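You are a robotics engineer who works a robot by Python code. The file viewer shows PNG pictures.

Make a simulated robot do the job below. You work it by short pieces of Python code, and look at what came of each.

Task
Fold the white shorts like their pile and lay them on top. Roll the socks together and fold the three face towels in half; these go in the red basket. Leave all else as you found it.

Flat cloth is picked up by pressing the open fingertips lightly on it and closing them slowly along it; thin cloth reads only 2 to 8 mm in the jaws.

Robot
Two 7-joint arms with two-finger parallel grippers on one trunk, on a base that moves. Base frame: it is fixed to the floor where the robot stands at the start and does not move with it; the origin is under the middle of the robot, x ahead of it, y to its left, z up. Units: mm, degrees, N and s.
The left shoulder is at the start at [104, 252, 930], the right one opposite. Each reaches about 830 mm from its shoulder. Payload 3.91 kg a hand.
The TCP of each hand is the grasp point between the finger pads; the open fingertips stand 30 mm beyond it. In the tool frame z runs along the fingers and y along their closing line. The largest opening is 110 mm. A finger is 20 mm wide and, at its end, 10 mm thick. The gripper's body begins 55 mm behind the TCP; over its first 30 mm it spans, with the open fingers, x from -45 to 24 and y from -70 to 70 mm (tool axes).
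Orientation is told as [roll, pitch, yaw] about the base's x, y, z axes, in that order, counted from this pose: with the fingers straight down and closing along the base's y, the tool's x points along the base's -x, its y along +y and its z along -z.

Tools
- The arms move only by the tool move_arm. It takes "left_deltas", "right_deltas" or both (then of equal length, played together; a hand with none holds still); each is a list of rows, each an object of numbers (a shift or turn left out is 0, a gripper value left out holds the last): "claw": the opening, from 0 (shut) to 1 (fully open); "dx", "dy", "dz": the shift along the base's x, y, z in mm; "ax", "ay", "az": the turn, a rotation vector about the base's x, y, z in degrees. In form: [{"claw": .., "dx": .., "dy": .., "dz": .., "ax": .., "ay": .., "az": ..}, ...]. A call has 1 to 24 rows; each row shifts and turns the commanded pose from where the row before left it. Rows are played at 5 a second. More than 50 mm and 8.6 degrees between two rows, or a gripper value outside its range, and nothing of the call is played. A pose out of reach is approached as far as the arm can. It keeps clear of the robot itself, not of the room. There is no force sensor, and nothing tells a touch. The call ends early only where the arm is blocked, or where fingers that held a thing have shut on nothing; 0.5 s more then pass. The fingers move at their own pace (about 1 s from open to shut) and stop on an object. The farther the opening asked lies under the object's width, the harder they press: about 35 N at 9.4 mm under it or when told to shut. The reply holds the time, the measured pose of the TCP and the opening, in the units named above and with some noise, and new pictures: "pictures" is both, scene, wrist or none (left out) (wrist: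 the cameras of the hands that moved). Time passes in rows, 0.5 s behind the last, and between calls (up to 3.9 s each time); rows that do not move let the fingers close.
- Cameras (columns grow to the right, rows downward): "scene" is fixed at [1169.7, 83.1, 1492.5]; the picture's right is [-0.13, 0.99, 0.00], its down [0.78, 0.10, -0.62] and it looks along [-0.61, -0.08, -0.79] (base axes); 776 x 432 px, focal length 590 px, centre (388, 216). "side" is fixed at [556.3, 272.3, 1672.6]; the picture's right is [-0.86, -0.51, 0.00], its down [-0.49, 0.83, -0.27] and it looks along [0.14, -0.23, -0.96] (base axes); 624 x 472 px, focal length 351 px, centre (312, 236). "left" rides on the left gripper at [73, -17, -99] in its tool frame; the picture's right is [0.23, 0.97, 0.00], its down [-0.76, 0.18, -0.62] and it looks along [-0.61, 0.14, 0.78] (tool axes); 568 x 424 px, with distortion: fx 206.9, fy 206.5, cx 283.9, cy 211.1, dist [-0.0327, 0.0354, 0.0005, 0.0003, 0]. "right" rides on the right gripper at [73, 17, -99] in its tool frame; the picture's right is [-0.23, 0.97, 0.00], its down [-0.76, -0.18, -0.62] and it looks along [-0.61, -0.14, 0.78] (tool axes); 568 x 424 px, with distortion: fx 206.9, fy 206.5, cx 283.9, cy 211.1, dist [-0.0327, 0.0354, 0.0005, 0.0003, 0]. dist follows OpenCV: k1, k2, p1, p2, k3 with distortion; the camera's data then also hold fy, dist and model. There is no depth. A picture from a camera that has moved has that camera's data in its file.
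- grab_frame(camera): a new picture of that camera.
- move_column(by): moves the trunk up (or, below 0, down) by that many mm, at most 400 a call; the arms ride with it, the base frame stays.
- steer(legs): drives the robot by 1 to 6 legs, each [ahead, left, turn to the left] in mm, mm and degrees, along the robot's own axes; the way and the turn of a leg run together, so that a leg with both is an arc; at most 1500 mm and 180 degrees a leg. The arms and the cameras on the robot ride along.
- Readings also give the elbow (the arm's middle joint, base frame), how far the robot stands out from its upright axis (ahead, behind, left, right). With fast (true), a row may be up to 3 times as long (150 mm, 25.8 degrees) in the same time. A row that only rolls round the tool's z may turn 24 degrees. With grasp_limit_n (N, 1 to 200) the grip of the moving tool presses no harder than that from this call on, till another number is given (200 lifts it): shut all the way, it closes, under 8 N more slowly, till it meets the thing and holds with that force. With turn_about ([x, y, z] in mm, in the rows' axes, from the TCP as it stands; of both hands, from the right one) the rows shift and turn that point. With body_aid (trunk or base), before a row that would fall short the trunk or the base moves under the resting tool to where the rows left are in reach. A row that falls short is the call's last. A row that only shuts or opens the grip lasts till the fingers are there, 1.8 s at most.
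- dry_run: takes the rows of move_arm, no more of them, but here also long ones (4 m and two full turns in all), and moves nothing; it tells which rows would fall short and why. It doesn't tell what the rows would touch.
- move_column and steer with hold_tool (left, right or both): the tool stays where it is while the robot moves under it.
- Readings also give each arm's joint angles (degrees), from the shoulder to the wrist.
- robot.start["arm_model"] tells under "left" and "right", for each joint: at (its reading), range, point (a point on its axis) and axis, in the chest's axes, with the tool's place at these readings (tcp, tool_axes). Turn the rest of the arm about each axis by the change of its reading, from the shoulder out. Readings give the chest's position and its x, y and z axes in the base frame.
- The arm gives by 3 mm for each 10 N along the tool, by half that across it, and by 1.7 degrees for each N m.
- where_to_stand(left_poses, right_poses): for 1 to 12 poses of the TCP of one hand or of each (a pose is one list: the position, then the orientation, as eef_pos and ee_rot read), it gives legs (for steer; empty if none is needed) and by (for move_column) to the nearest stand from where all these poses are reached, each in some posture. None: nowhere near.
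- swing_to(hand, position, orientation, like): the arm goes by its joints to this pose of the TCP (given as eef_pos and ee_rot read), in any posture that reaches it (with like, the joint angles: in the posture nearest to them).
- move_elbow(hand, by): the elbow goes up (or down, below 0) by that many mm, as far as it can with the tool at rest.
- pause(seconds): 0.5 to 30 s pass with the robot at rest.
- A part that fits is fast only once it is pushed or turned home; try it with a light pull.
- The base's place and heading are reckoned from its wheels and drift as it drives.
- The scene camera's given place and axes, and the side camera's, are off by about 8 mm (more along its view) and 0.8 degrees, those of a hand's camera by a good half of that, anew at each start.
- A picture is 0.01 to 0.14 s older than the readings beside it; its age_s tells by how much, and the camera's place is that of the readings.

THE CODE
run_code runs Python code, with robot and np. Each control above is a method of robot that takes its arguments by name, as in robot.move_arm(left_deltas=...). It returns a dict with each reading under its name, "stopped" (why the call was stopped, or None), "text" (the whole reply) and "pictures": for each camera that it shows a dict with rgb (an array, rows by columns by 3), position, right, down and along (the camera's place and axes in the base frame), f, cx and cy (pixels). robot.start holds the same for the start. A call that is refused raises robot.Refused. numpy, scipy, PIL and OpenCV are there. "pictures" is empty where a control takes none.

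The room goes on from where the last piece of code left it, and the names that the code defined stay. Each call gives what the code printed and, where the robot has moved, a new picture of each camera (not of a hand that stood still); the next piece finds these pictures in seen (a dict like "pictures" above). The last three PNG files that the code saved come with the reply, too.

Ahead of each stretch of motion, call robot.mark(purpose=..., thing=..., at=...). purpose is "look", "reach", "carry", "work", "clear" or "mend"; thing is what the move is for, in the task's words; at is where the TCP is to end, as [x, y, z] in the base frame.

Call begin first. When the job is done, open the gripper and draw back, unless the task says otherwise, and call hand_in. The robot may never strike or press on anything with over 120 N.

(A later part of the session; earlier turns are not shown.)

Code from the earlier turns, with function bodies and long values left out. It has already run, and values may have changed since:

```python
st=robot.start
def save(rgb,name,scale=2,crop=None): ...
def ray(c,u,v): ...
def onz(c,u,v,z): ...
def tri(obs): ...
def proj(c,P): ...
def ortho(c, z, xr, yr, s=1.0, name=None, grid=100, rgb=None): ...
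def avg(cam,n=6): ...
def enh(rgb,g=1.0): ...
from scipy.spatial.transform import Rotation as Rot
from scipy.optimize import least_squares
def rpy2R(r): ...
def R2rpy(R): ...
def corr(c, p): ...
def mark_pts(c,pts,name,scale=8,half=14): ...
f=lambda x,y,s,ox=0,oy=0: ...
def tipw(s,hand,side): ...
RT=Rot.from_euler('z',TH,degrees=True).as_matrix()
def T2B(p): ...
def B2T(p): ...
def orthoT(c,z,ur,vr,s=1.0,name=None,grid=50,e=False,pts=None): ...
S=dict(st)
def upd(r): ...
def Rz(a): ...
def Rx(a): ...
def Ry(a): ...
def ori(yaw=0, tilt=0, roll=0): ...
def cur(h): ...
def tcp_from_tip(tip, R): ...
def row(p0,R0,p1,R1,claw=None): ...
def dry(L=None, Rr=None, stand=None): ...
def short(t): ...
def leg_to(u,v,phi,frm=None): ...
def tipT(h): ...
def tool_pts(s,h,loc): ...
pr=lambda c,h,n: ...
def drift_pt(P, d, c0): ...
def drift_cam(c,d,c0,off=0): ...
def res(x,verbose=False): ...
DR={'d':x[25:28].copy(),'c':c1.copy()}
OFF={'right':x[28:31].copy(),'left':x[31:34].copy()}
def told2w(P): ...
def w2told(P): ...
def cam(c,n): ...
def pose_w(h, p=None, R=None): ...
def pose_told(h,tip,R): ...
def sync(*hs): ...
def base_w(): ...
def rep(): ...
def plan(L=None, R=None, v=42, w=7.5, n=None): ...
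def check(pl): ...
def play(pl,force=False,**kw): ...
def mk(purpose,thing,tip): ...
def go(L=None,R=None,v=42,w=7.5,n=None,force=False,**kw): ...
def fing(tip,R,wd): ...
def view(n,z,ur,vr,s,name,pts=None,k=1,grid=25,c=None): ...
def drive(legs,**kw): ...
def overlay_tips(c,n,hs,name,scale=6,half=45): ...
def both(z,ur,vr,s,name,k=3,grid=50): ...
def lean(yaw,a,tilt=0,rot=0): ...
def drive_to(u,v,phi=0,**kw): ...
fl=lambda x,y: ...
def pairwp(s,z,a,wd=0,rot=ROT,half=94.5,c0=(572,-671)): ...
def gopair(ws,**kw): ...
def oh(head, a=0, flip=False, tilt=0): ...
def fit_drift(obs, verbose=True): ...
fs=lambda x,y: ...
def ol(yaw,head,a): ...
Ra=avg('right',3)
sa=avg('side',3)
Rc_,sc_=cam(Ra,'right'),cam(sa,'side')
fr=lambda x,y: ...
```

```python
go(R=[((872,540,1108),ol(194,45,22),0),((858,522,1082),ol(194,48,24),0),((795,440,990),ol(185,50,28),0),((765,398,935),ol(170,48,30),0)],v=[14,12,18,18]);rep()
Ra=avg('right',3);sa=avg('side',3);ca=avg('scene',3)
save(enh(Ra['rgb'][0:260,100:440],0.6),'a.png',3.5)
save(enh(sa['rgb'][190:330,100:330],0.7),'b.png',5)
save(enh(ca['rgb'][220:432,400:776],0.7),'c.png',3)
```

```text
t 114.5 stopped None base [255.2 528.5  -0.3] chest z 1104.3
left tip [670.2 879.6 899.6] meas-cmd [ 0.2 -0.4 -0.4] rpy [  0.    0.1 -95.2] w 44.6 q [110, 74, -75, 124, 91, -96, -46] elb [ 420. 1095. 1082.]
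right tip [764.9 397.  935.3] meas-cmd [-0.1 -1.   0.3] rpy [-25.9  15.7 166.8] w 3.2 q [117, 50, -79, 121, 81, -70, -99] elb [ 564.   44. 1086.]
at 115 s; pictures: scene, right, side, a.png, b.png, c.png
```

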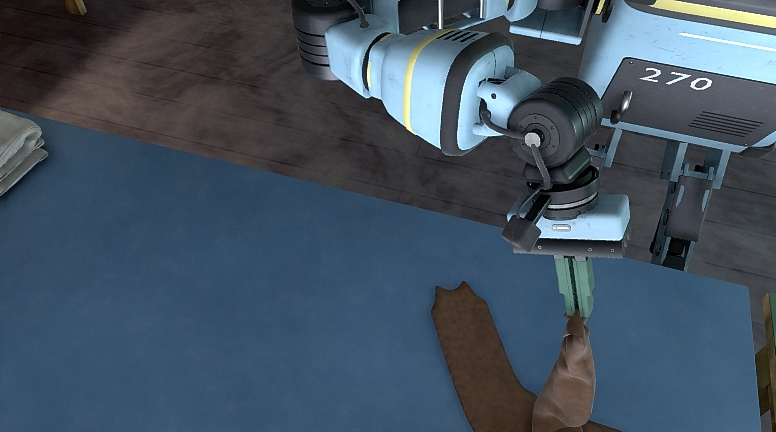

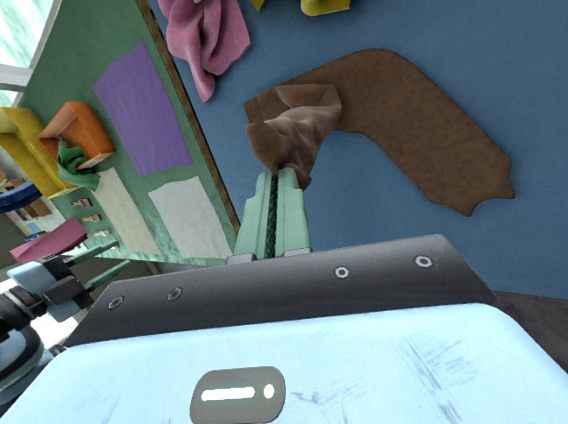

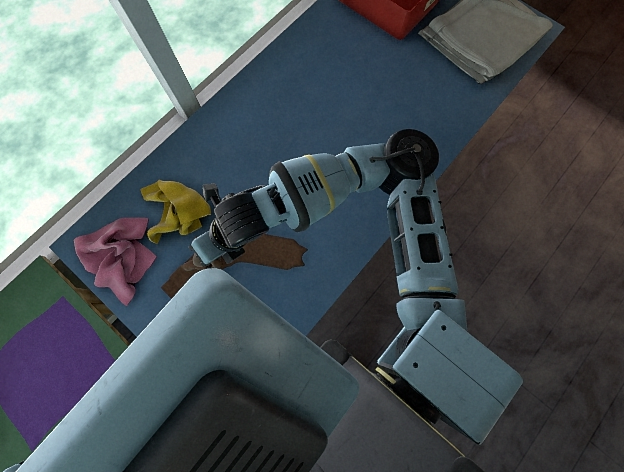

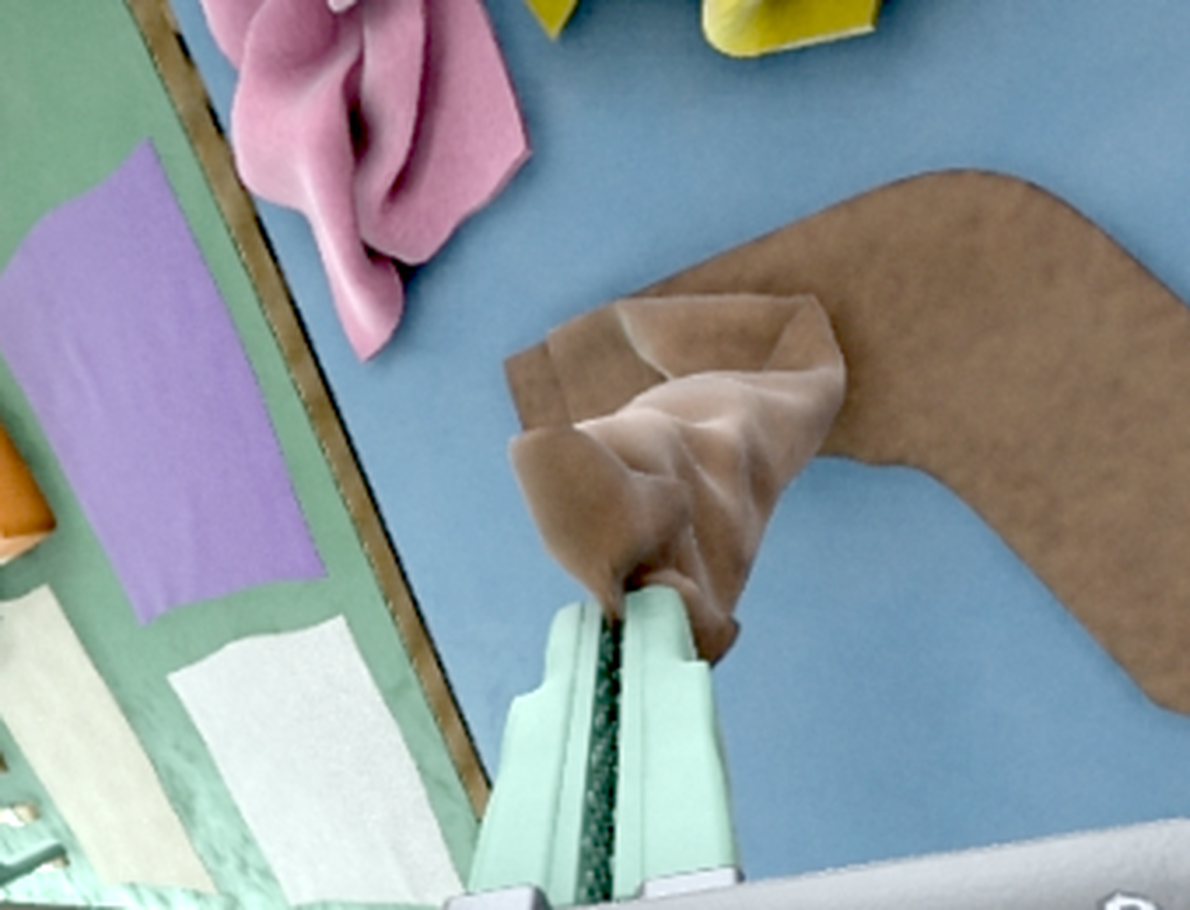

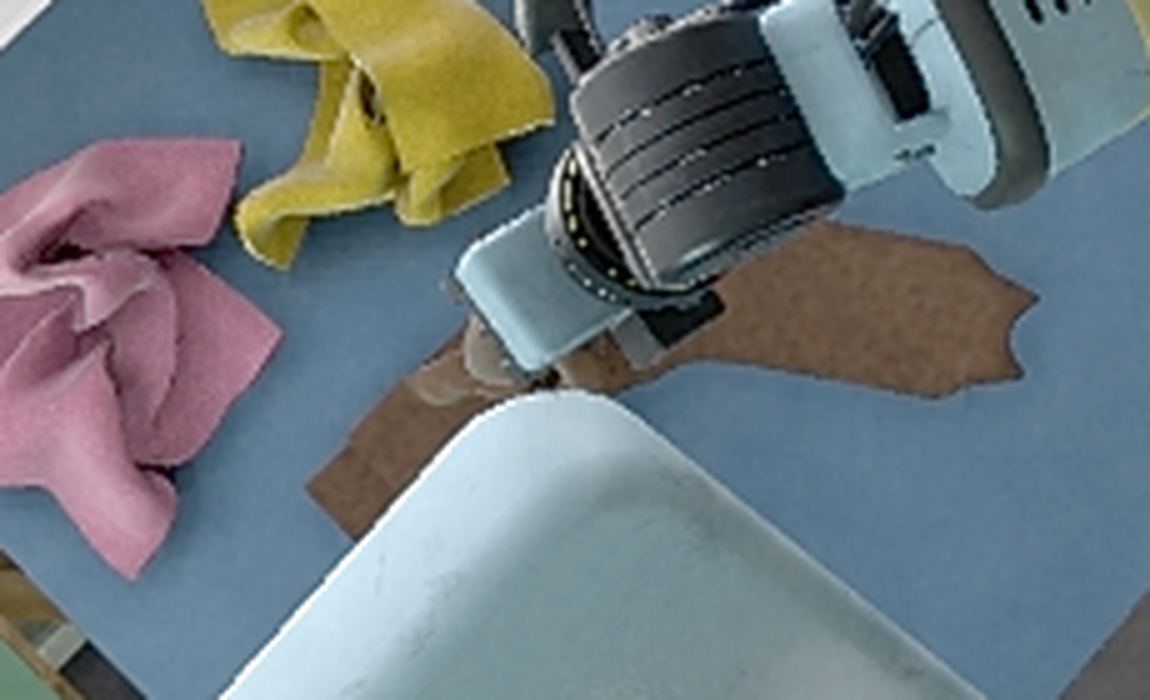

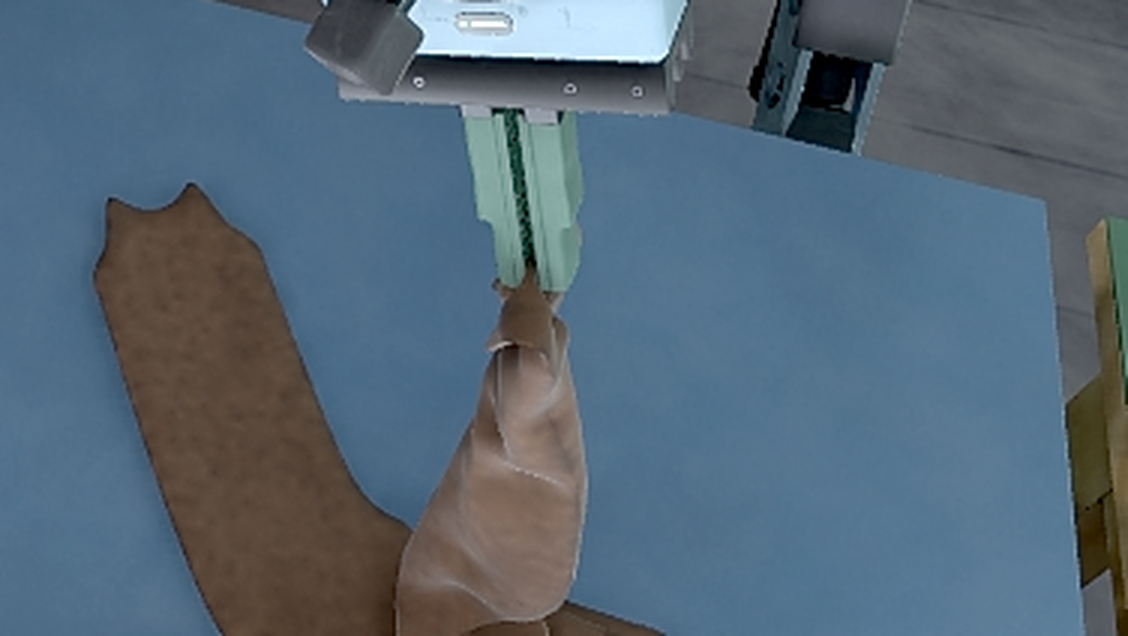

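```python
go(R=[((805,352,905),ol(150,55,28),0),((775,318,865),ol(128,40,30),0),((715,288,800),oh(32,36),0),((668,261,752),oh(32,42),0)],v=[14,14,16,14]);rep()
Ra=avg('right',3)
save(enh(Ra['rgb'][0:300,0:440],0.6),'a.png',3)
both(726,(560,950),(170,620),2,'b.png')
```

```text
t 119.9 stopped None base [255.2 528.5  -0.3] chest z 1104.4
left tip [670.1 879.4 899.6] meas-cmd [ 0.1 -0.6 -0.4] rpy [  0.    0.1 -95.2] w 44.6 q [110, 74, -75, 124, 91, -96, -46] elb [ 420. 1095. 1082.]
right tip [668.3 260.1 752.5] meas-cmd [ 0.3 -0.9  0.5] rpy [-41.8   0.3 122.2] w 3.2 q [80, 82, -88, 136, 24, -35, -41] elb [ 390.  -48. 1047.]
at 120 s; pictures: scene, right, side, a.png, b.png
```

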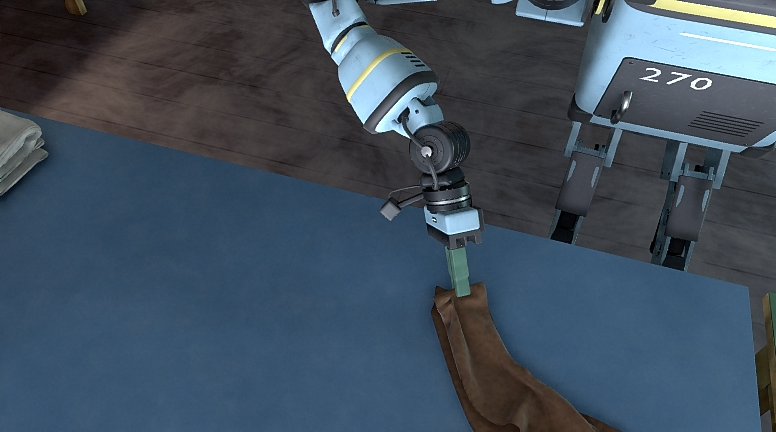

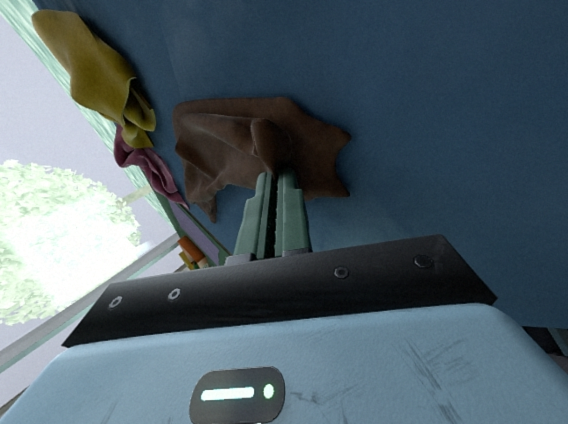

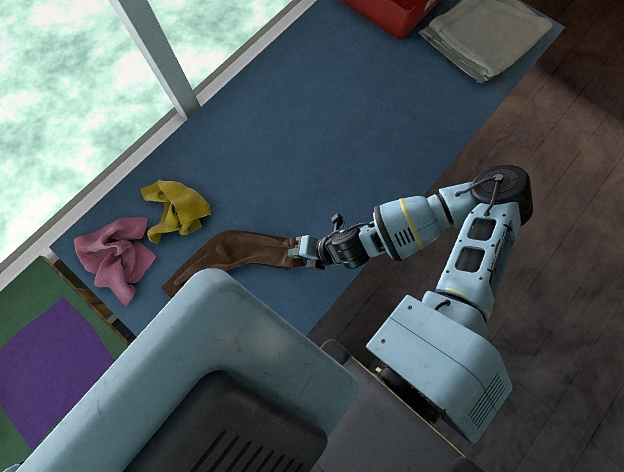

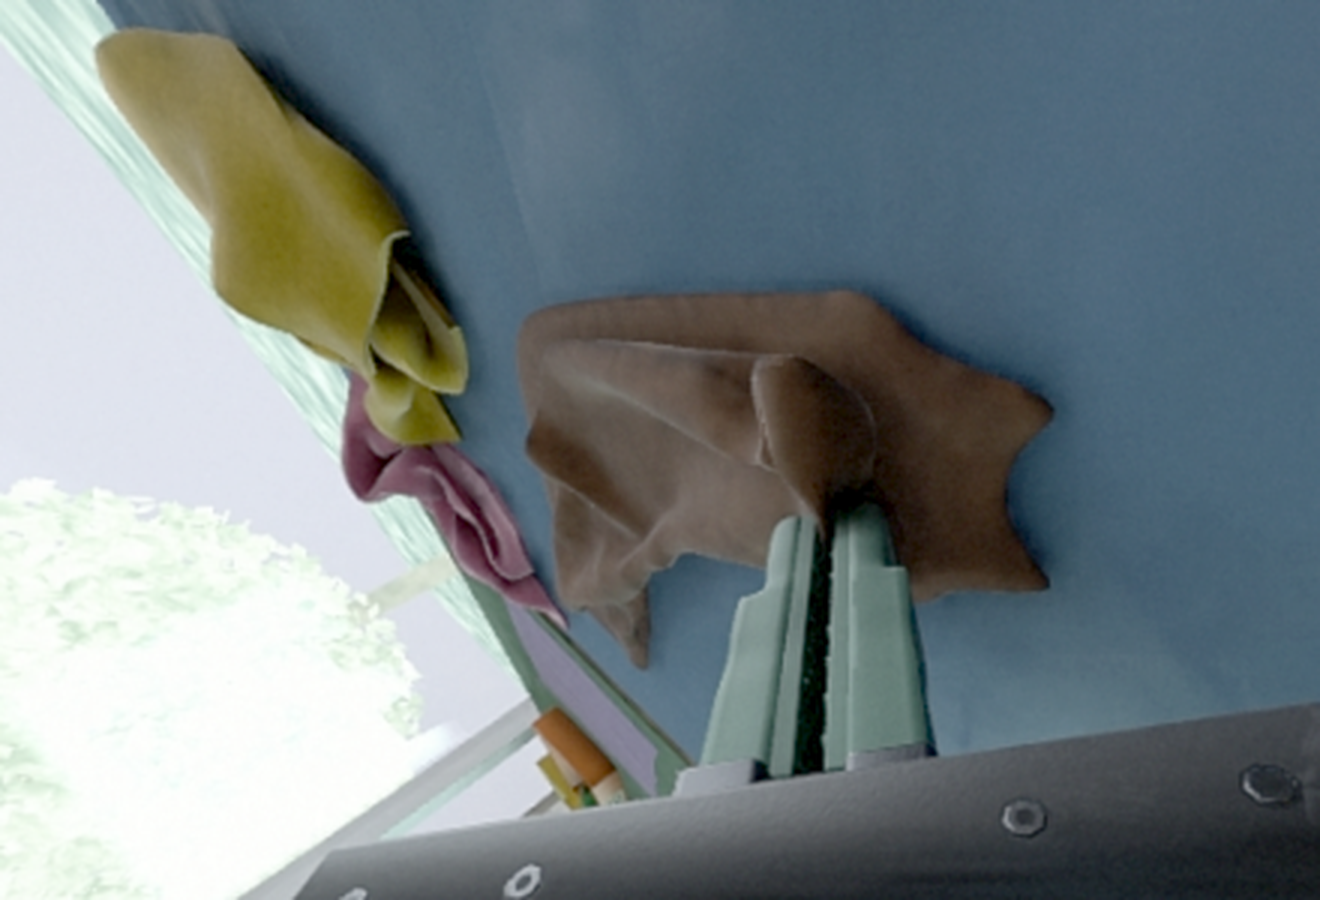

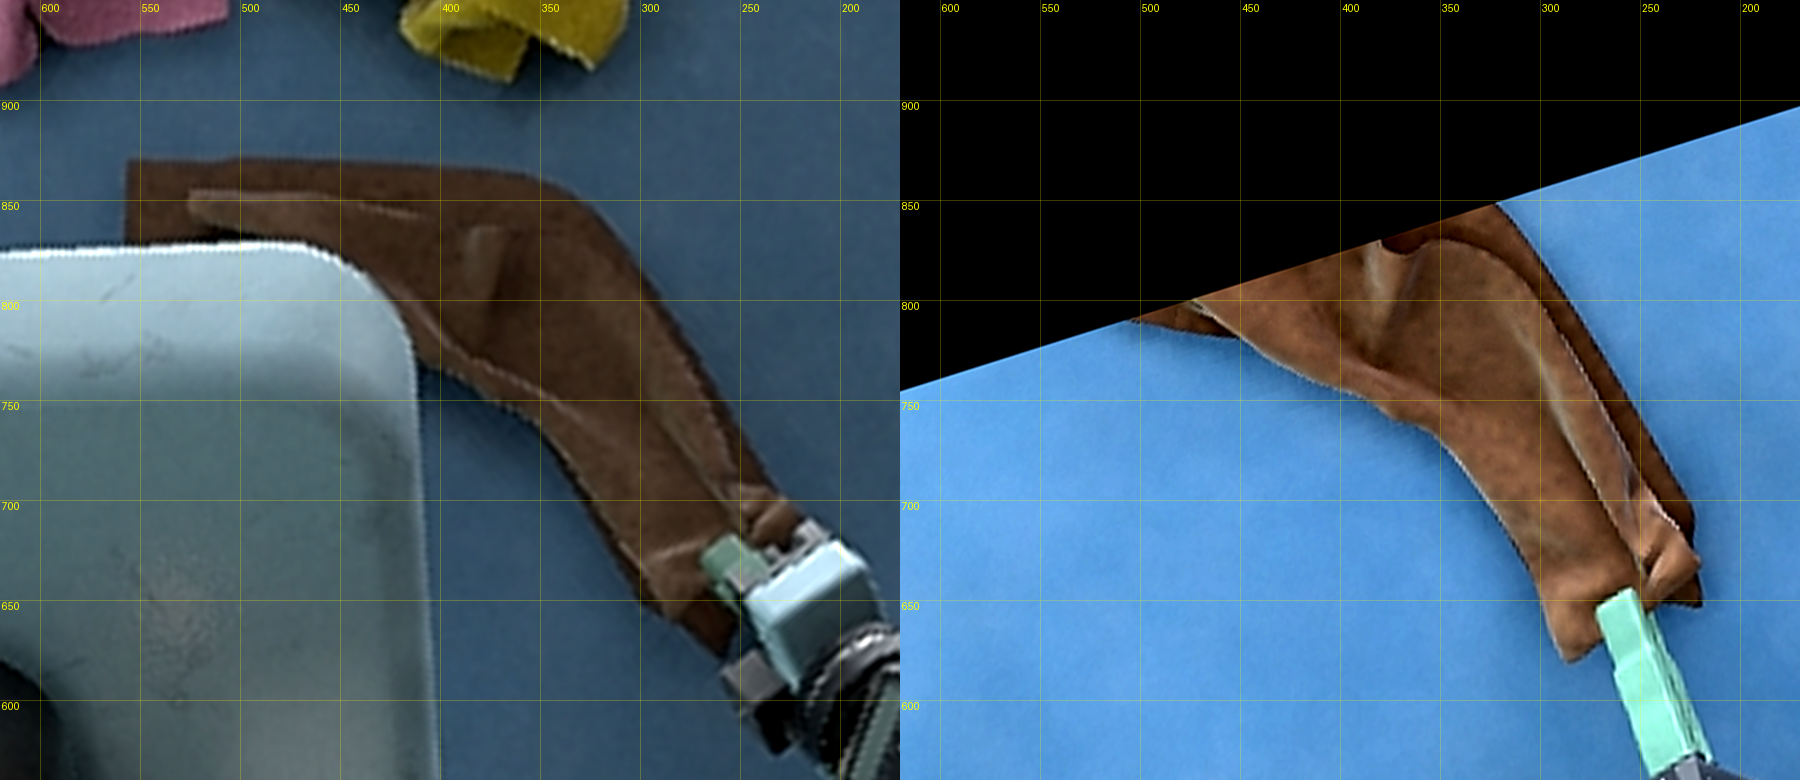

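```python
dF=np.array([np.cos(np.radians(32)),np.sin(np.radians(32)),0])
go(R=[((665,258,739),oh(32,42),0),((665,258,741),oh(32,42),18),((648,247,755),oh(32,34),30),((655,252,790),oh(32,10),55)],v=[8,8,10,16],n=[0,2,0,0]);rep()
Ra=avg('right',3)
save(enh(Ra['rgb'][40:300,80:440],0.6),'a.png',3.5)
both(726,(560,950),(170,620),2,'b.png')
```

```text
t 122.6 stopped None base [255.2 528.5  -0.3] chest z 1104.4
left tip [670.6 879.9 899.5] meas-cmd [ 0.6 -0.1 -0.5] rpy [  0.    0.1 -95.2] w 44.6 q [110, 74, -75, 124, 91, -96, -46] elb [ 420. 1095. 1082.]
right tip [655.5 251.3 790.6] meas-cmd [ 0.5 -0.7  0.6] rpy [ -9.9   0.  122.3] w 54.8 q [100, 71, -85, 132, 70, -76, -59] elb [ 463.  -24. 1049.]
at 123 s; pictures: scene, right, side, a.png, b.png
```

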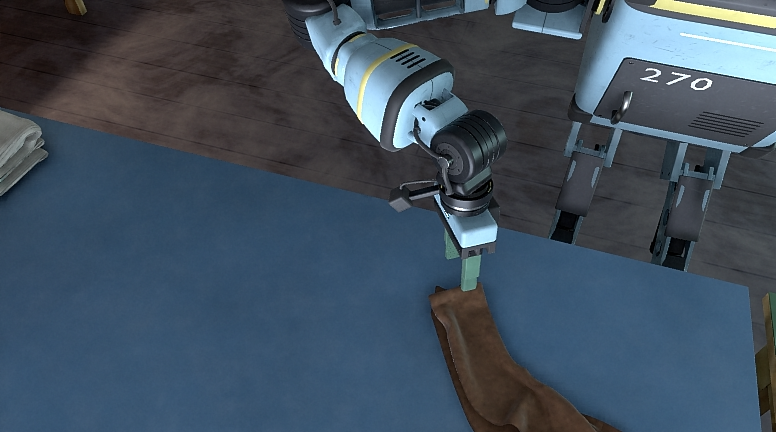

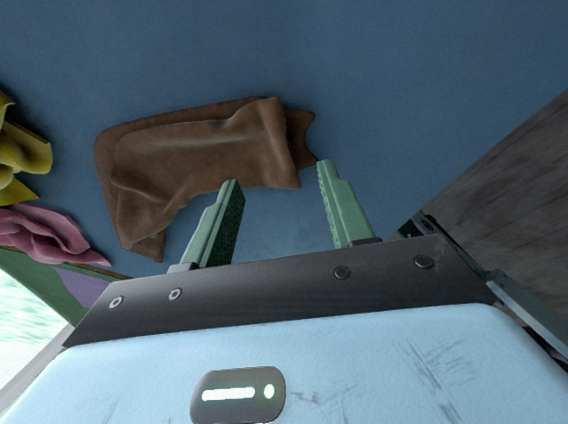

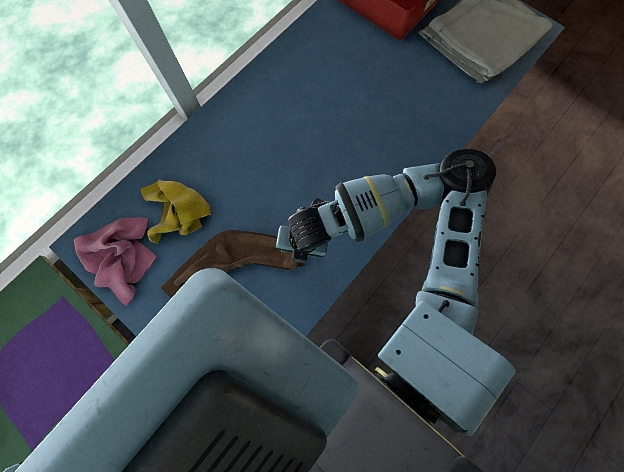

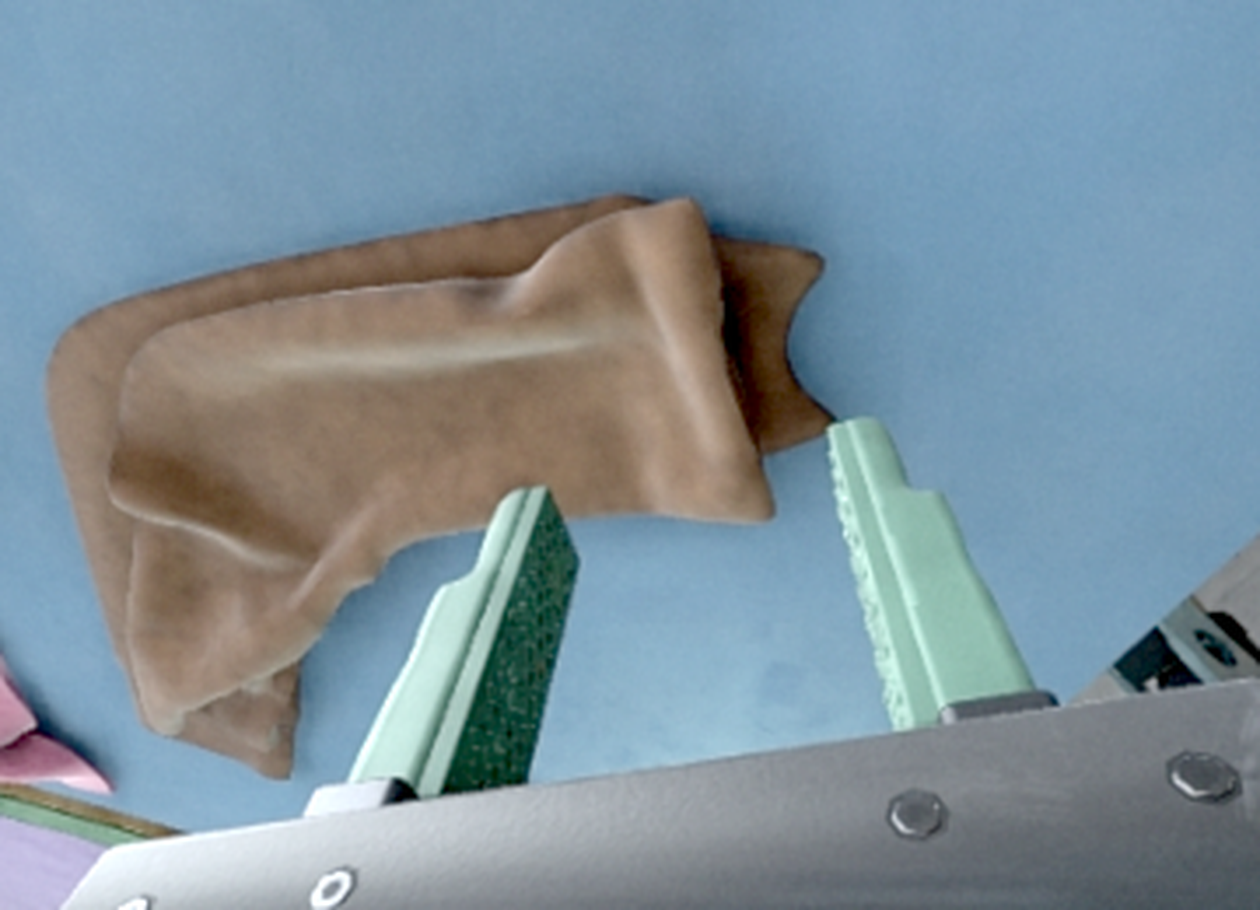

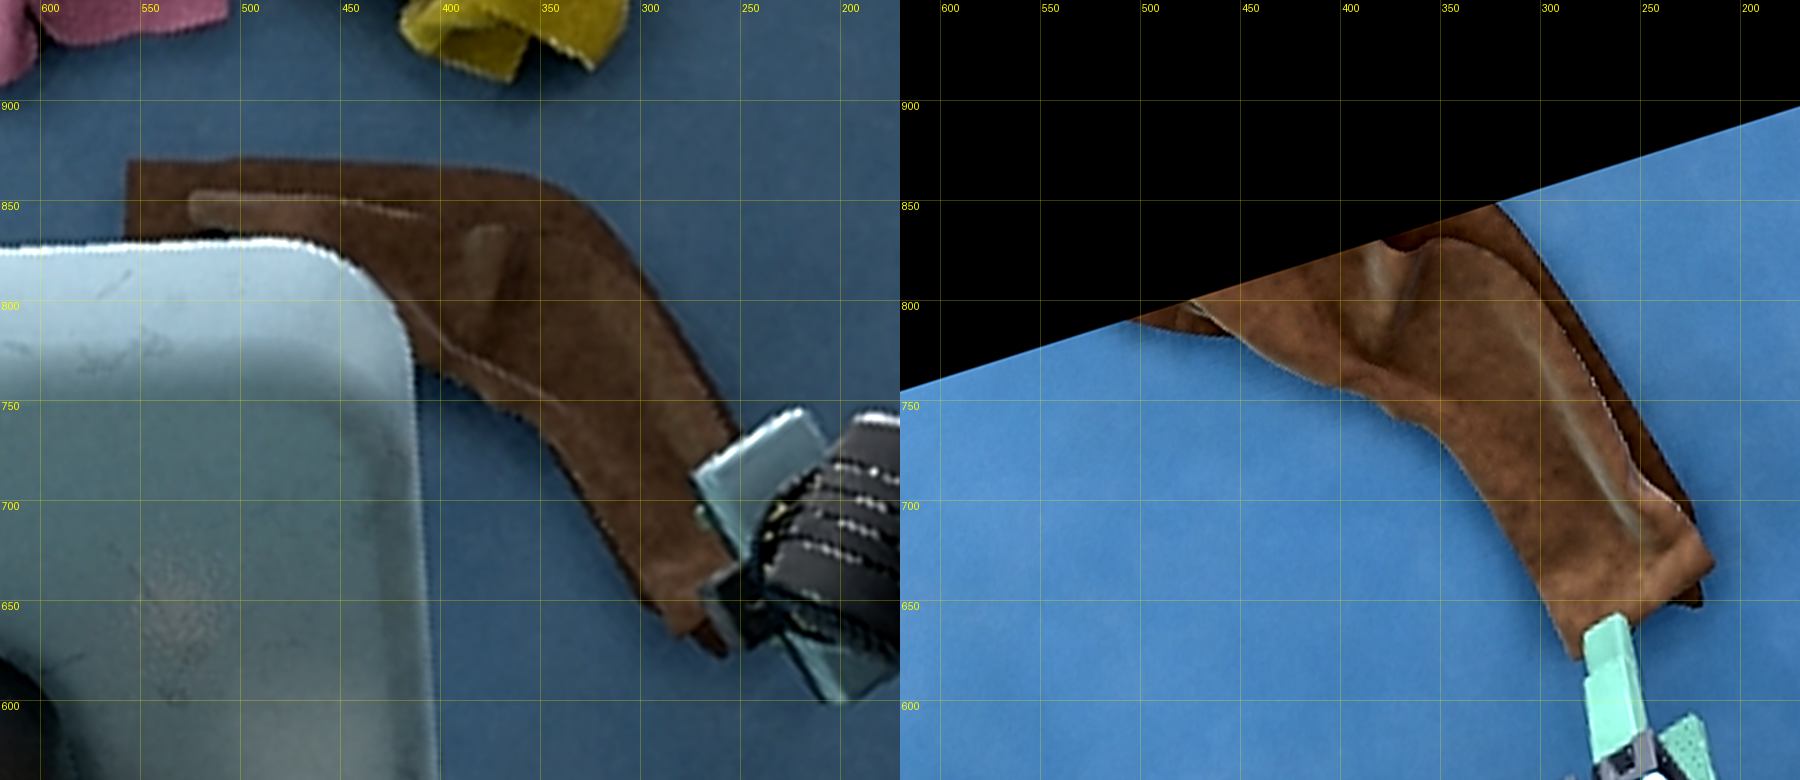

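```python
AM=st['arm_model']
def fk(h,q,full=False):
    m=AM[h];T=np.eye(4);pts=[]
    for i in range(7):
        a=np.array(m['axis'][i],float);a/=np.linalg.norm(a);p=np.array(m['point'][i],float)
        pts.append((T@np.r_[p,1])[:3])
        Rr=Rot.from_rotvec(a*np.radians(q[i]-m['at'][i])).as_matrix();E=np.eye(4);E[:3,:3]=Rr;E[:3,3]=p-Rr@p;T=T@E
    tcp=(T@np.r_[m['tcp'],1])[:3];Rt=T[:3,:3]@np.array(m['tool_axes'],float).T
    Cx=np.array(S['chest axes']).T;c=np.array(S['chest position'])
    U,_,Vt=np.linalg.svd(Cx@Rt)
    if full:return c+Cx@tcp,U@Vt,[B2T(told2w(c+Cx@p)) for p in pts]
    return c+Cx@tcp,U@Vt
for h in('left','right'):
    p,R=fk(h,S[h+'_joint angles']);p0,R0_=cur(h);print(h,(p-p0).round(1),np.degrees(Rot.from_matrix(R@R0_.T).magnitude()).round(2))
def tipc(h,p,R):
    p=told2w(p+OFF[h]);R=Rz(DR['d'][2])@R;return B2T(p+30*R[:,2]),RT.T@R
# straight-wrist postures of the left arm
def solve_straight(P,pitch=0,q0=(110,50,-80,90),h='left'):
    def r(q):
        t,R=tipc(h,*fk(h,[*q,0,0,0]));return np.r_[t-P,(R[2,2]-np.sin(np.radians(pitch)))*300]
    s=least_squares(r,q0);return s.x,s.cost
for P in[(740,380,950),(740,380,1000),(740,380,1100),(760,420,950),(800,400,950),(800,450,1000),(700,330,950),(760,420,900)]:
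    q,c=solve_straight(np.array(P,float));p,R,pts=fk('left',[*q,0,0,0],True);t,RTt=tipc('left',p,R)
    print(P,q.round(0),round(c,2),'axis heading',np.degrees(np.arctan2(RTt[1,2],RTt[0,2])).round(0),'tool x',RTt[:,0].round(2),'elbow',pts[3].round())
q,c=solve_straight(np.array((760,420,950.)))
for q5,q7 in[(0,0),(30,0),(0,30)]:
    print(q5,q7,tipc('left',*fk('left',[*q,q5,0,q7]))[0].round(1),tipc('left',*fk('left',[*q,q5,0,q7]))[1].round(2).T.tolist())
```

```text
left [ 0.3 -0.1  0.4] 0.11
right [ 0.  -0.1  0.1] 0.06
(740, 380, 950) [ 94.  25. -85. 105.] 0.0 axis heading -79.0 tool x [ 0.9   0.17 -0.41] elbow [614. 895. 959.]
(740, 380, 1000) [103.  26. -87. 107.] 0.0 axis heading -81.0 tool x [ 0.95  0.15 -0.27] elbow [ 630.  898. 1005.]
(740, 380, 1100) [121.  26. -90. 109.] 0.0 axis heading -83.0 tool x [0.99 0.13 0.01] elbow [ 642.  901. 1097.]
(760, 420, 950) [ 93.  31. -83. 107.] 0.0 axis heading -75.0 tool x [ 0.88  0.23 -0.41] elbow [600. 925. 959.]
(800, 400, 950) [ 94.  25. -82.  99.] 0.0 axis heading -72.0 tool x [ 0.87  0.28 -0.4 ] elbow [613. 896. 959.]
(800, 450, 1000) [102.  34. -84. 107.] 0.0 axis heading -72.0 tool x [ 0.91  0.3  -0.27] elbow [ 608.  944. 1005.]
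(700, 330, 950) [ 96.  18. -88. 103.] 0.0 axis heading -85.0 tool x [ 0.91  0.08 -0.41] elbow [627. 855. 959.]
(760, 420, 900) [ 83.  29. -79. 104.] 0.0 axis heading -72.0 tool x [ 0.8   0.25 -0.55] elbow [576. 917. 913.]
0 0 [760. 420. 950.] [[0.88, 0.23, -0.41], [0.4, 0.1, 0.91], [0.25, -0.97, 0.0]]
30 0 [760. 420. 950.] [[0.56, 0.15, -0.81], [0.79, 0.2, 0.58], [0.25, -0.97, -0.0]]
0 30 [760. 420. 950.] [[0.56, 0.15, -0.81], [0.79, 0.2, 0.58], [0.25, -0.97, -0.0]]
at 123 s; pictures: none, as the robot has not moved
```

```python
PW=np.array([745,385,1065.])
qw,c=solve_straight(PW,pitch=3);print(qw.round(1),c)
def ang_y(th):
    R=tipc('left',*fk('left',[*qw,th/2,0,th/2]))[1];return R[2,1]
ths=np.arange(-335,-200,1.);th0=ths[np.argmin([abs(ang_y(t)) for t in ths])];print('closing line level at',th0)
def swing(h,q):
    p,R=fk(h,q)
    r=upd(robot.swing_to(hand=h,position=p.tolist(),orientation=R2rpy(R).tolist(),like=[float(a) for a in q]));sync(h)
    if r['stopped']:print('STOPPED',r['stopped'])
    return r
qs=[*qw,-155,0,-145]
t,R=tipc('left',*fk('left',qs));print(t.round(),R.T.round(2))
q0=np.array(S['left_joint angles'])
for a in np.linspace(0,1,9): print(tipc('left',*fk('left',q0+(np.array(qs)-q0)*a))[0].round())
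```

```text
[109.5  26.6 -85.2 108.3] 5.032686402944564e-26
closing line level at -279.0
[ 745.  385. 1065.] [[ 0.36  0.   -0.93]
 [ 0.92  0.16  0.36]
 [ 0.15 -0.99  0.05]]
[671. 880. 900.]
[798. 881. 923.]
[893. 851. 999.]
[ 932.  782. 1095.]
[ 910.  686. 1171.]
[ 850.  583. 1197.]
[ 785.  494. 1171.]
[ 747.  429. 1114.]
[ 745.  385. 1065.]
at 123 s; pictures: none, as the robot has not moved
```

```python
qs=[*qw,-150,0,-132]
mk('reach','socks',PW-[0,0,30])
swing('left',qs);rep()
pT=np.array([643,245,0])+dF*20
mk('reach','socks',pT+[0,0,722])
go(R=[(pT+[0,0,745],oh(32,0),62),(pT+[0,0,722.5],oh(32,0),62)],v=[20,6]);rep()
save(enh(avg('right',3)['rgb'][40:300,120:420],0.6),'a.png',3.5)
```

```text
t 129.4 stopped None base [255.2 528.5  -0.3] chest z 1103.3
left tip [ 745.   385.6 1054.5] meas-cmd [0. 0. 0.] rpy [133.  -85.6 145.6] w 44.6 q [110, 27, -85, 108, -146, 0, -136] elb [ 614.  910. 1039.]
right tip [655.3 250.9 790.3] meas-cmd [ 0.3 -1.1  0.3] rpy [-10.1   0.  122.2] w 54.8 q [100, 71, -85, 133, 70, -76, -59] elb [ 463.  -26. 1048.]
t 131.2 stopped None base [255.2 528.5  -0.3] chest z 1103.4
left tip [ 744.7  385.7 1054.8] meas-cmd [-0.3  0.2  0.3] rpy [134.6 -85.7 144.1] w 44.6 q [110, 27, -85, 108, -146, 0, -136] elb [ 614.  910. 1039.]
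right tip [660.  254.9 724.8] meas-cmd [-0.  -0.7  2.3] rpy [ -0.4   0.  122.1] w 61.6 q [95, 61, -88, 122, 69, -79, -60] elb [ 502.    3. 1015.]
at 131 s; pictures: scene, right, left, side, a.png
```

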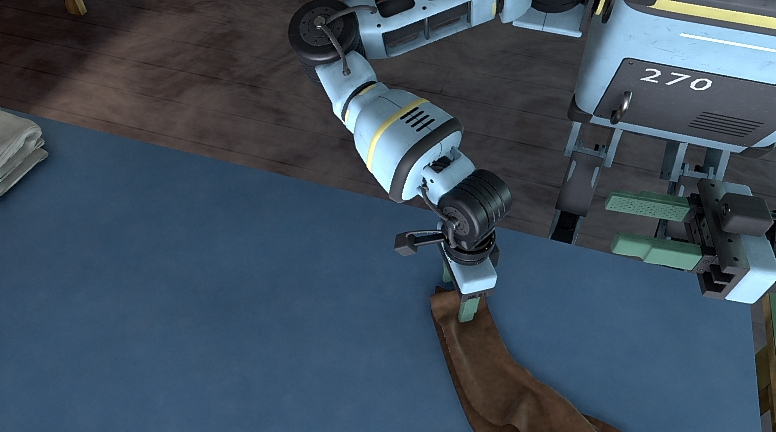

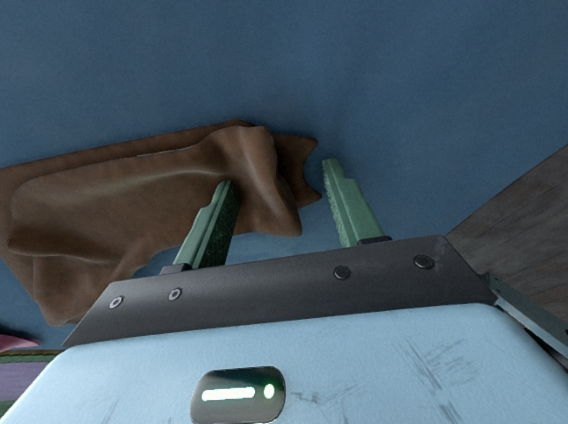

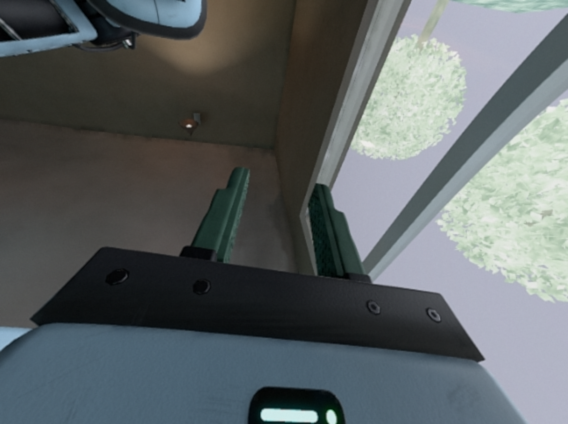

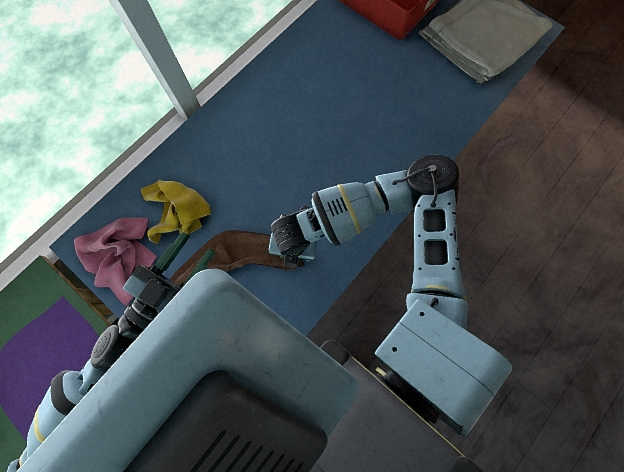

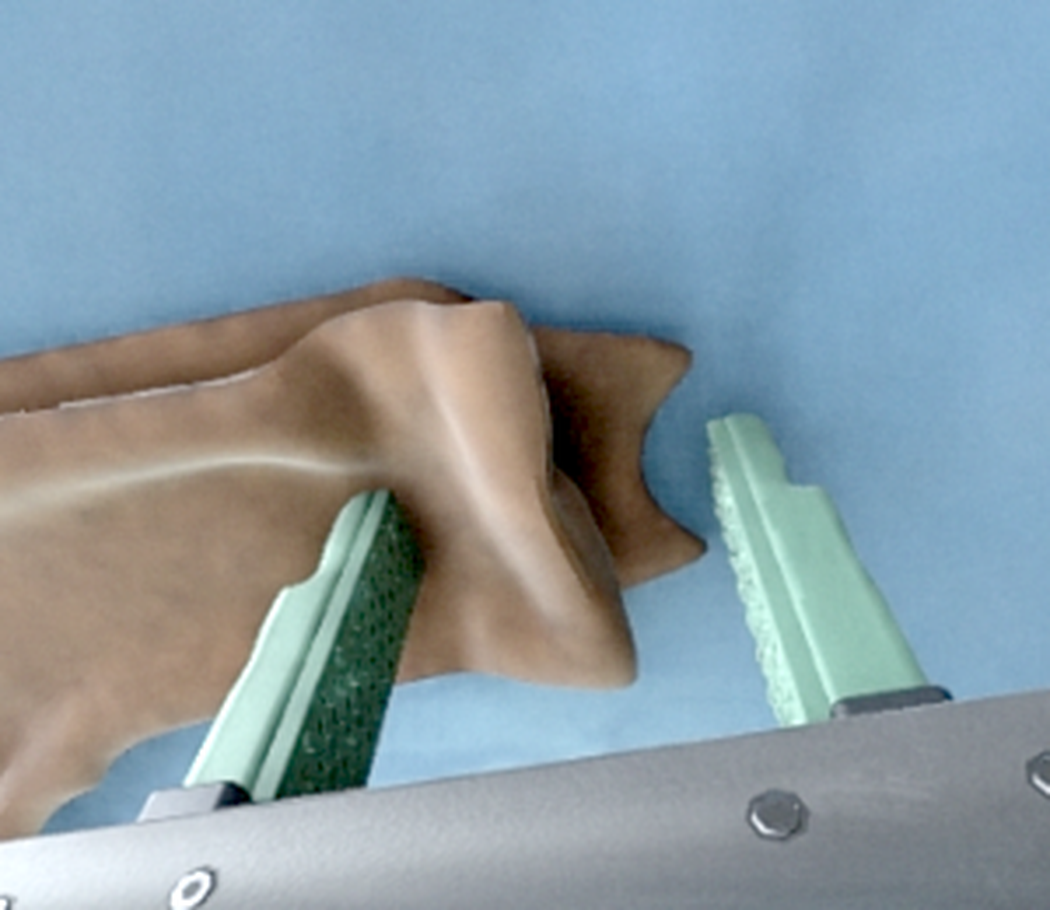

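```python
go(R=[(pT+dF*1+[0,0,720.6],oh(32,4),62),(pT+dF*12+[0,0,721.3],oh(32,5),18),(pT+dF*14+[0,0,722],oh(32,5),0),None],n=[1,6,2,1]);rep()
save(enh(avg('right',3)['rgb'][40:300,120:420],0.6),'a.png',3.5)
```

```text
t 133.5 stopped None base [255.2 528.5  -0.3] chest z 1103.3
left tip [ 744.8  385.8 1054.7] meas-cmd [-0.2  0.2  0.2] rpy [134.8 -85.7 143.9] w 44.6 q [110, 27, -85, 108, -146, 0, -136] elb [ 614.  910. 1039.]
right tip [671.8 262.2 724.2] meas-cmd [-0.1 -0.8  2.2] rpy [ -5.   -0.1 122.4] w 5.2 q [94, 62, -88, 122, 66, -75, -60] elb [ 498.    1. 1014.]
at 134 s; pictures: scene, right, side, a.png
```

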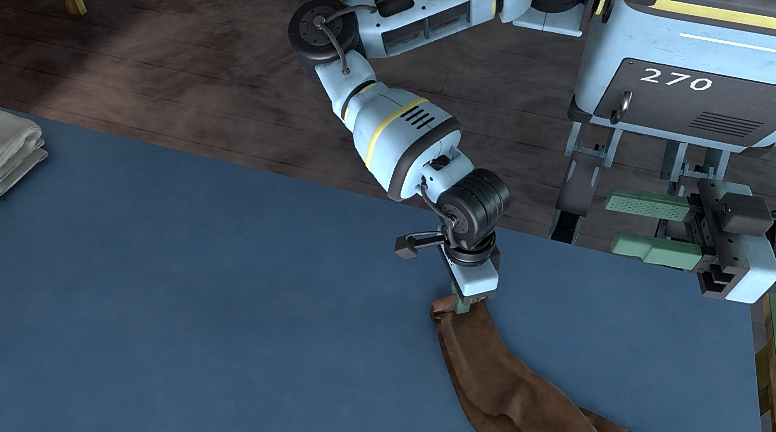

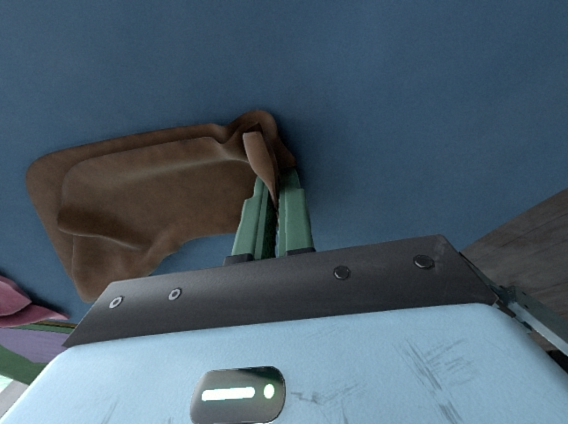

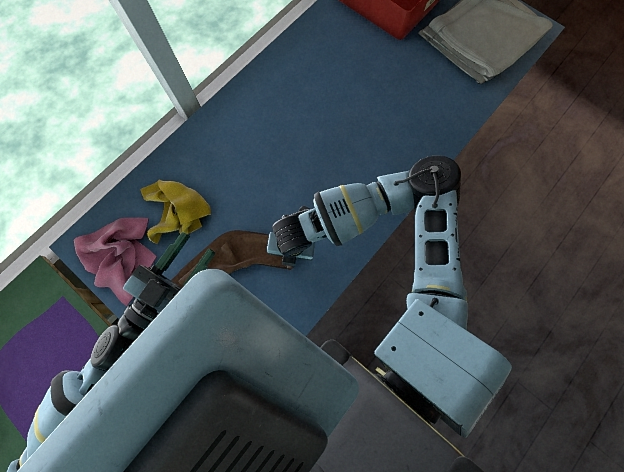

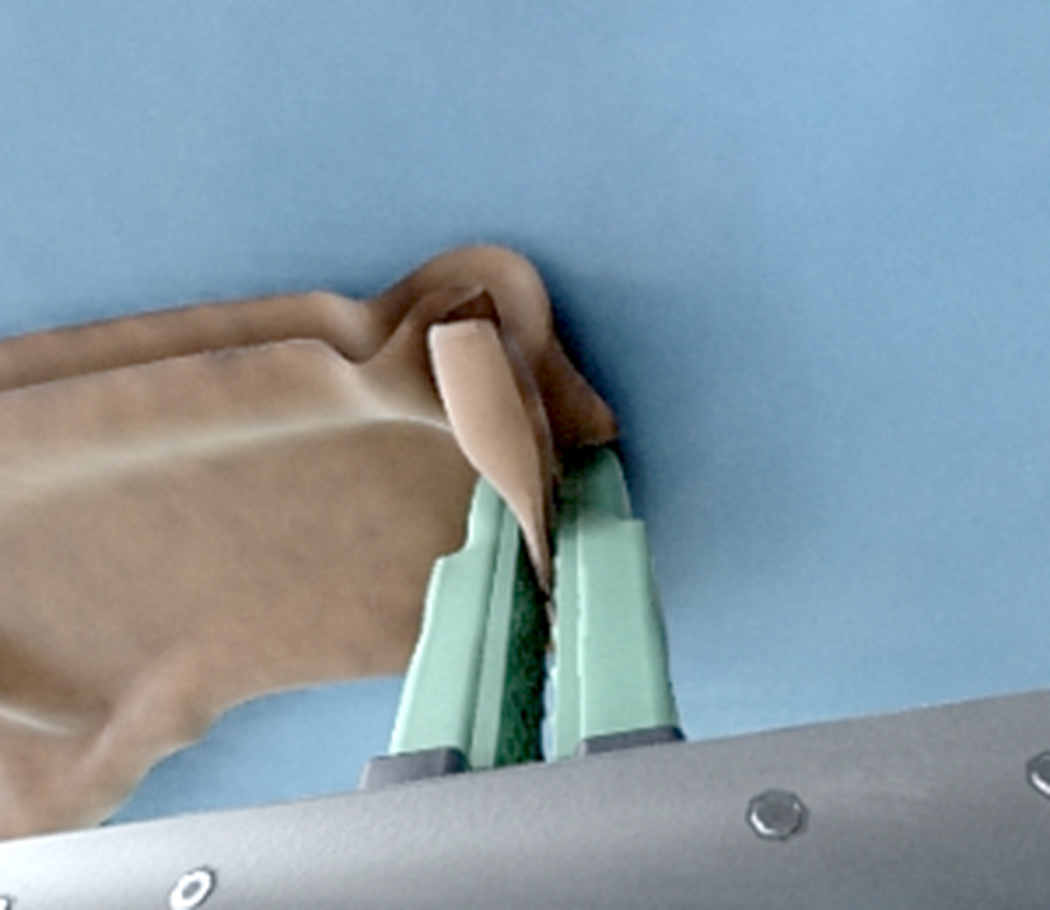

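```python
mk('carry','socks',(742,400,1090))
go(R=[(pT+dF*16+[0,0,745],oh(32,3),0),(pT+dF*45+[0,0,830],oh(28,0),0)],v=[8,18]);rep()
save(enh(avg('right',3)['rgb'][20:300,120:420],0.6),'a.png',3)
save(enh(avg('scene',3)['rgb'][200:432,380:640],0.6),'b.png',4)
```

```text
t 135.9 stopped None base [255.2 528.5  -0.3] chest z 1104.7
left tip [ 745.2  385.6 1054.4] meas-cmd [ 0.2  0.  -0.1] rpy [134.9 -85.7 143.8] w 44.6 q [109, 27, -85, 108, -146, 0, -136] elb [ 613.  910. 1039.]
right tip [698.5 278.8 831.1] meas-cmd [ 0.4 -0.6  1.1] rpy [ -0.1  -0.2 118.2] w 5.2 q [106, 56, -81, 119, 82, -92, -56] elb [ 537.   22. 1049.]
at 136 s; pictures: scene, right, side, a.png, b.png
```

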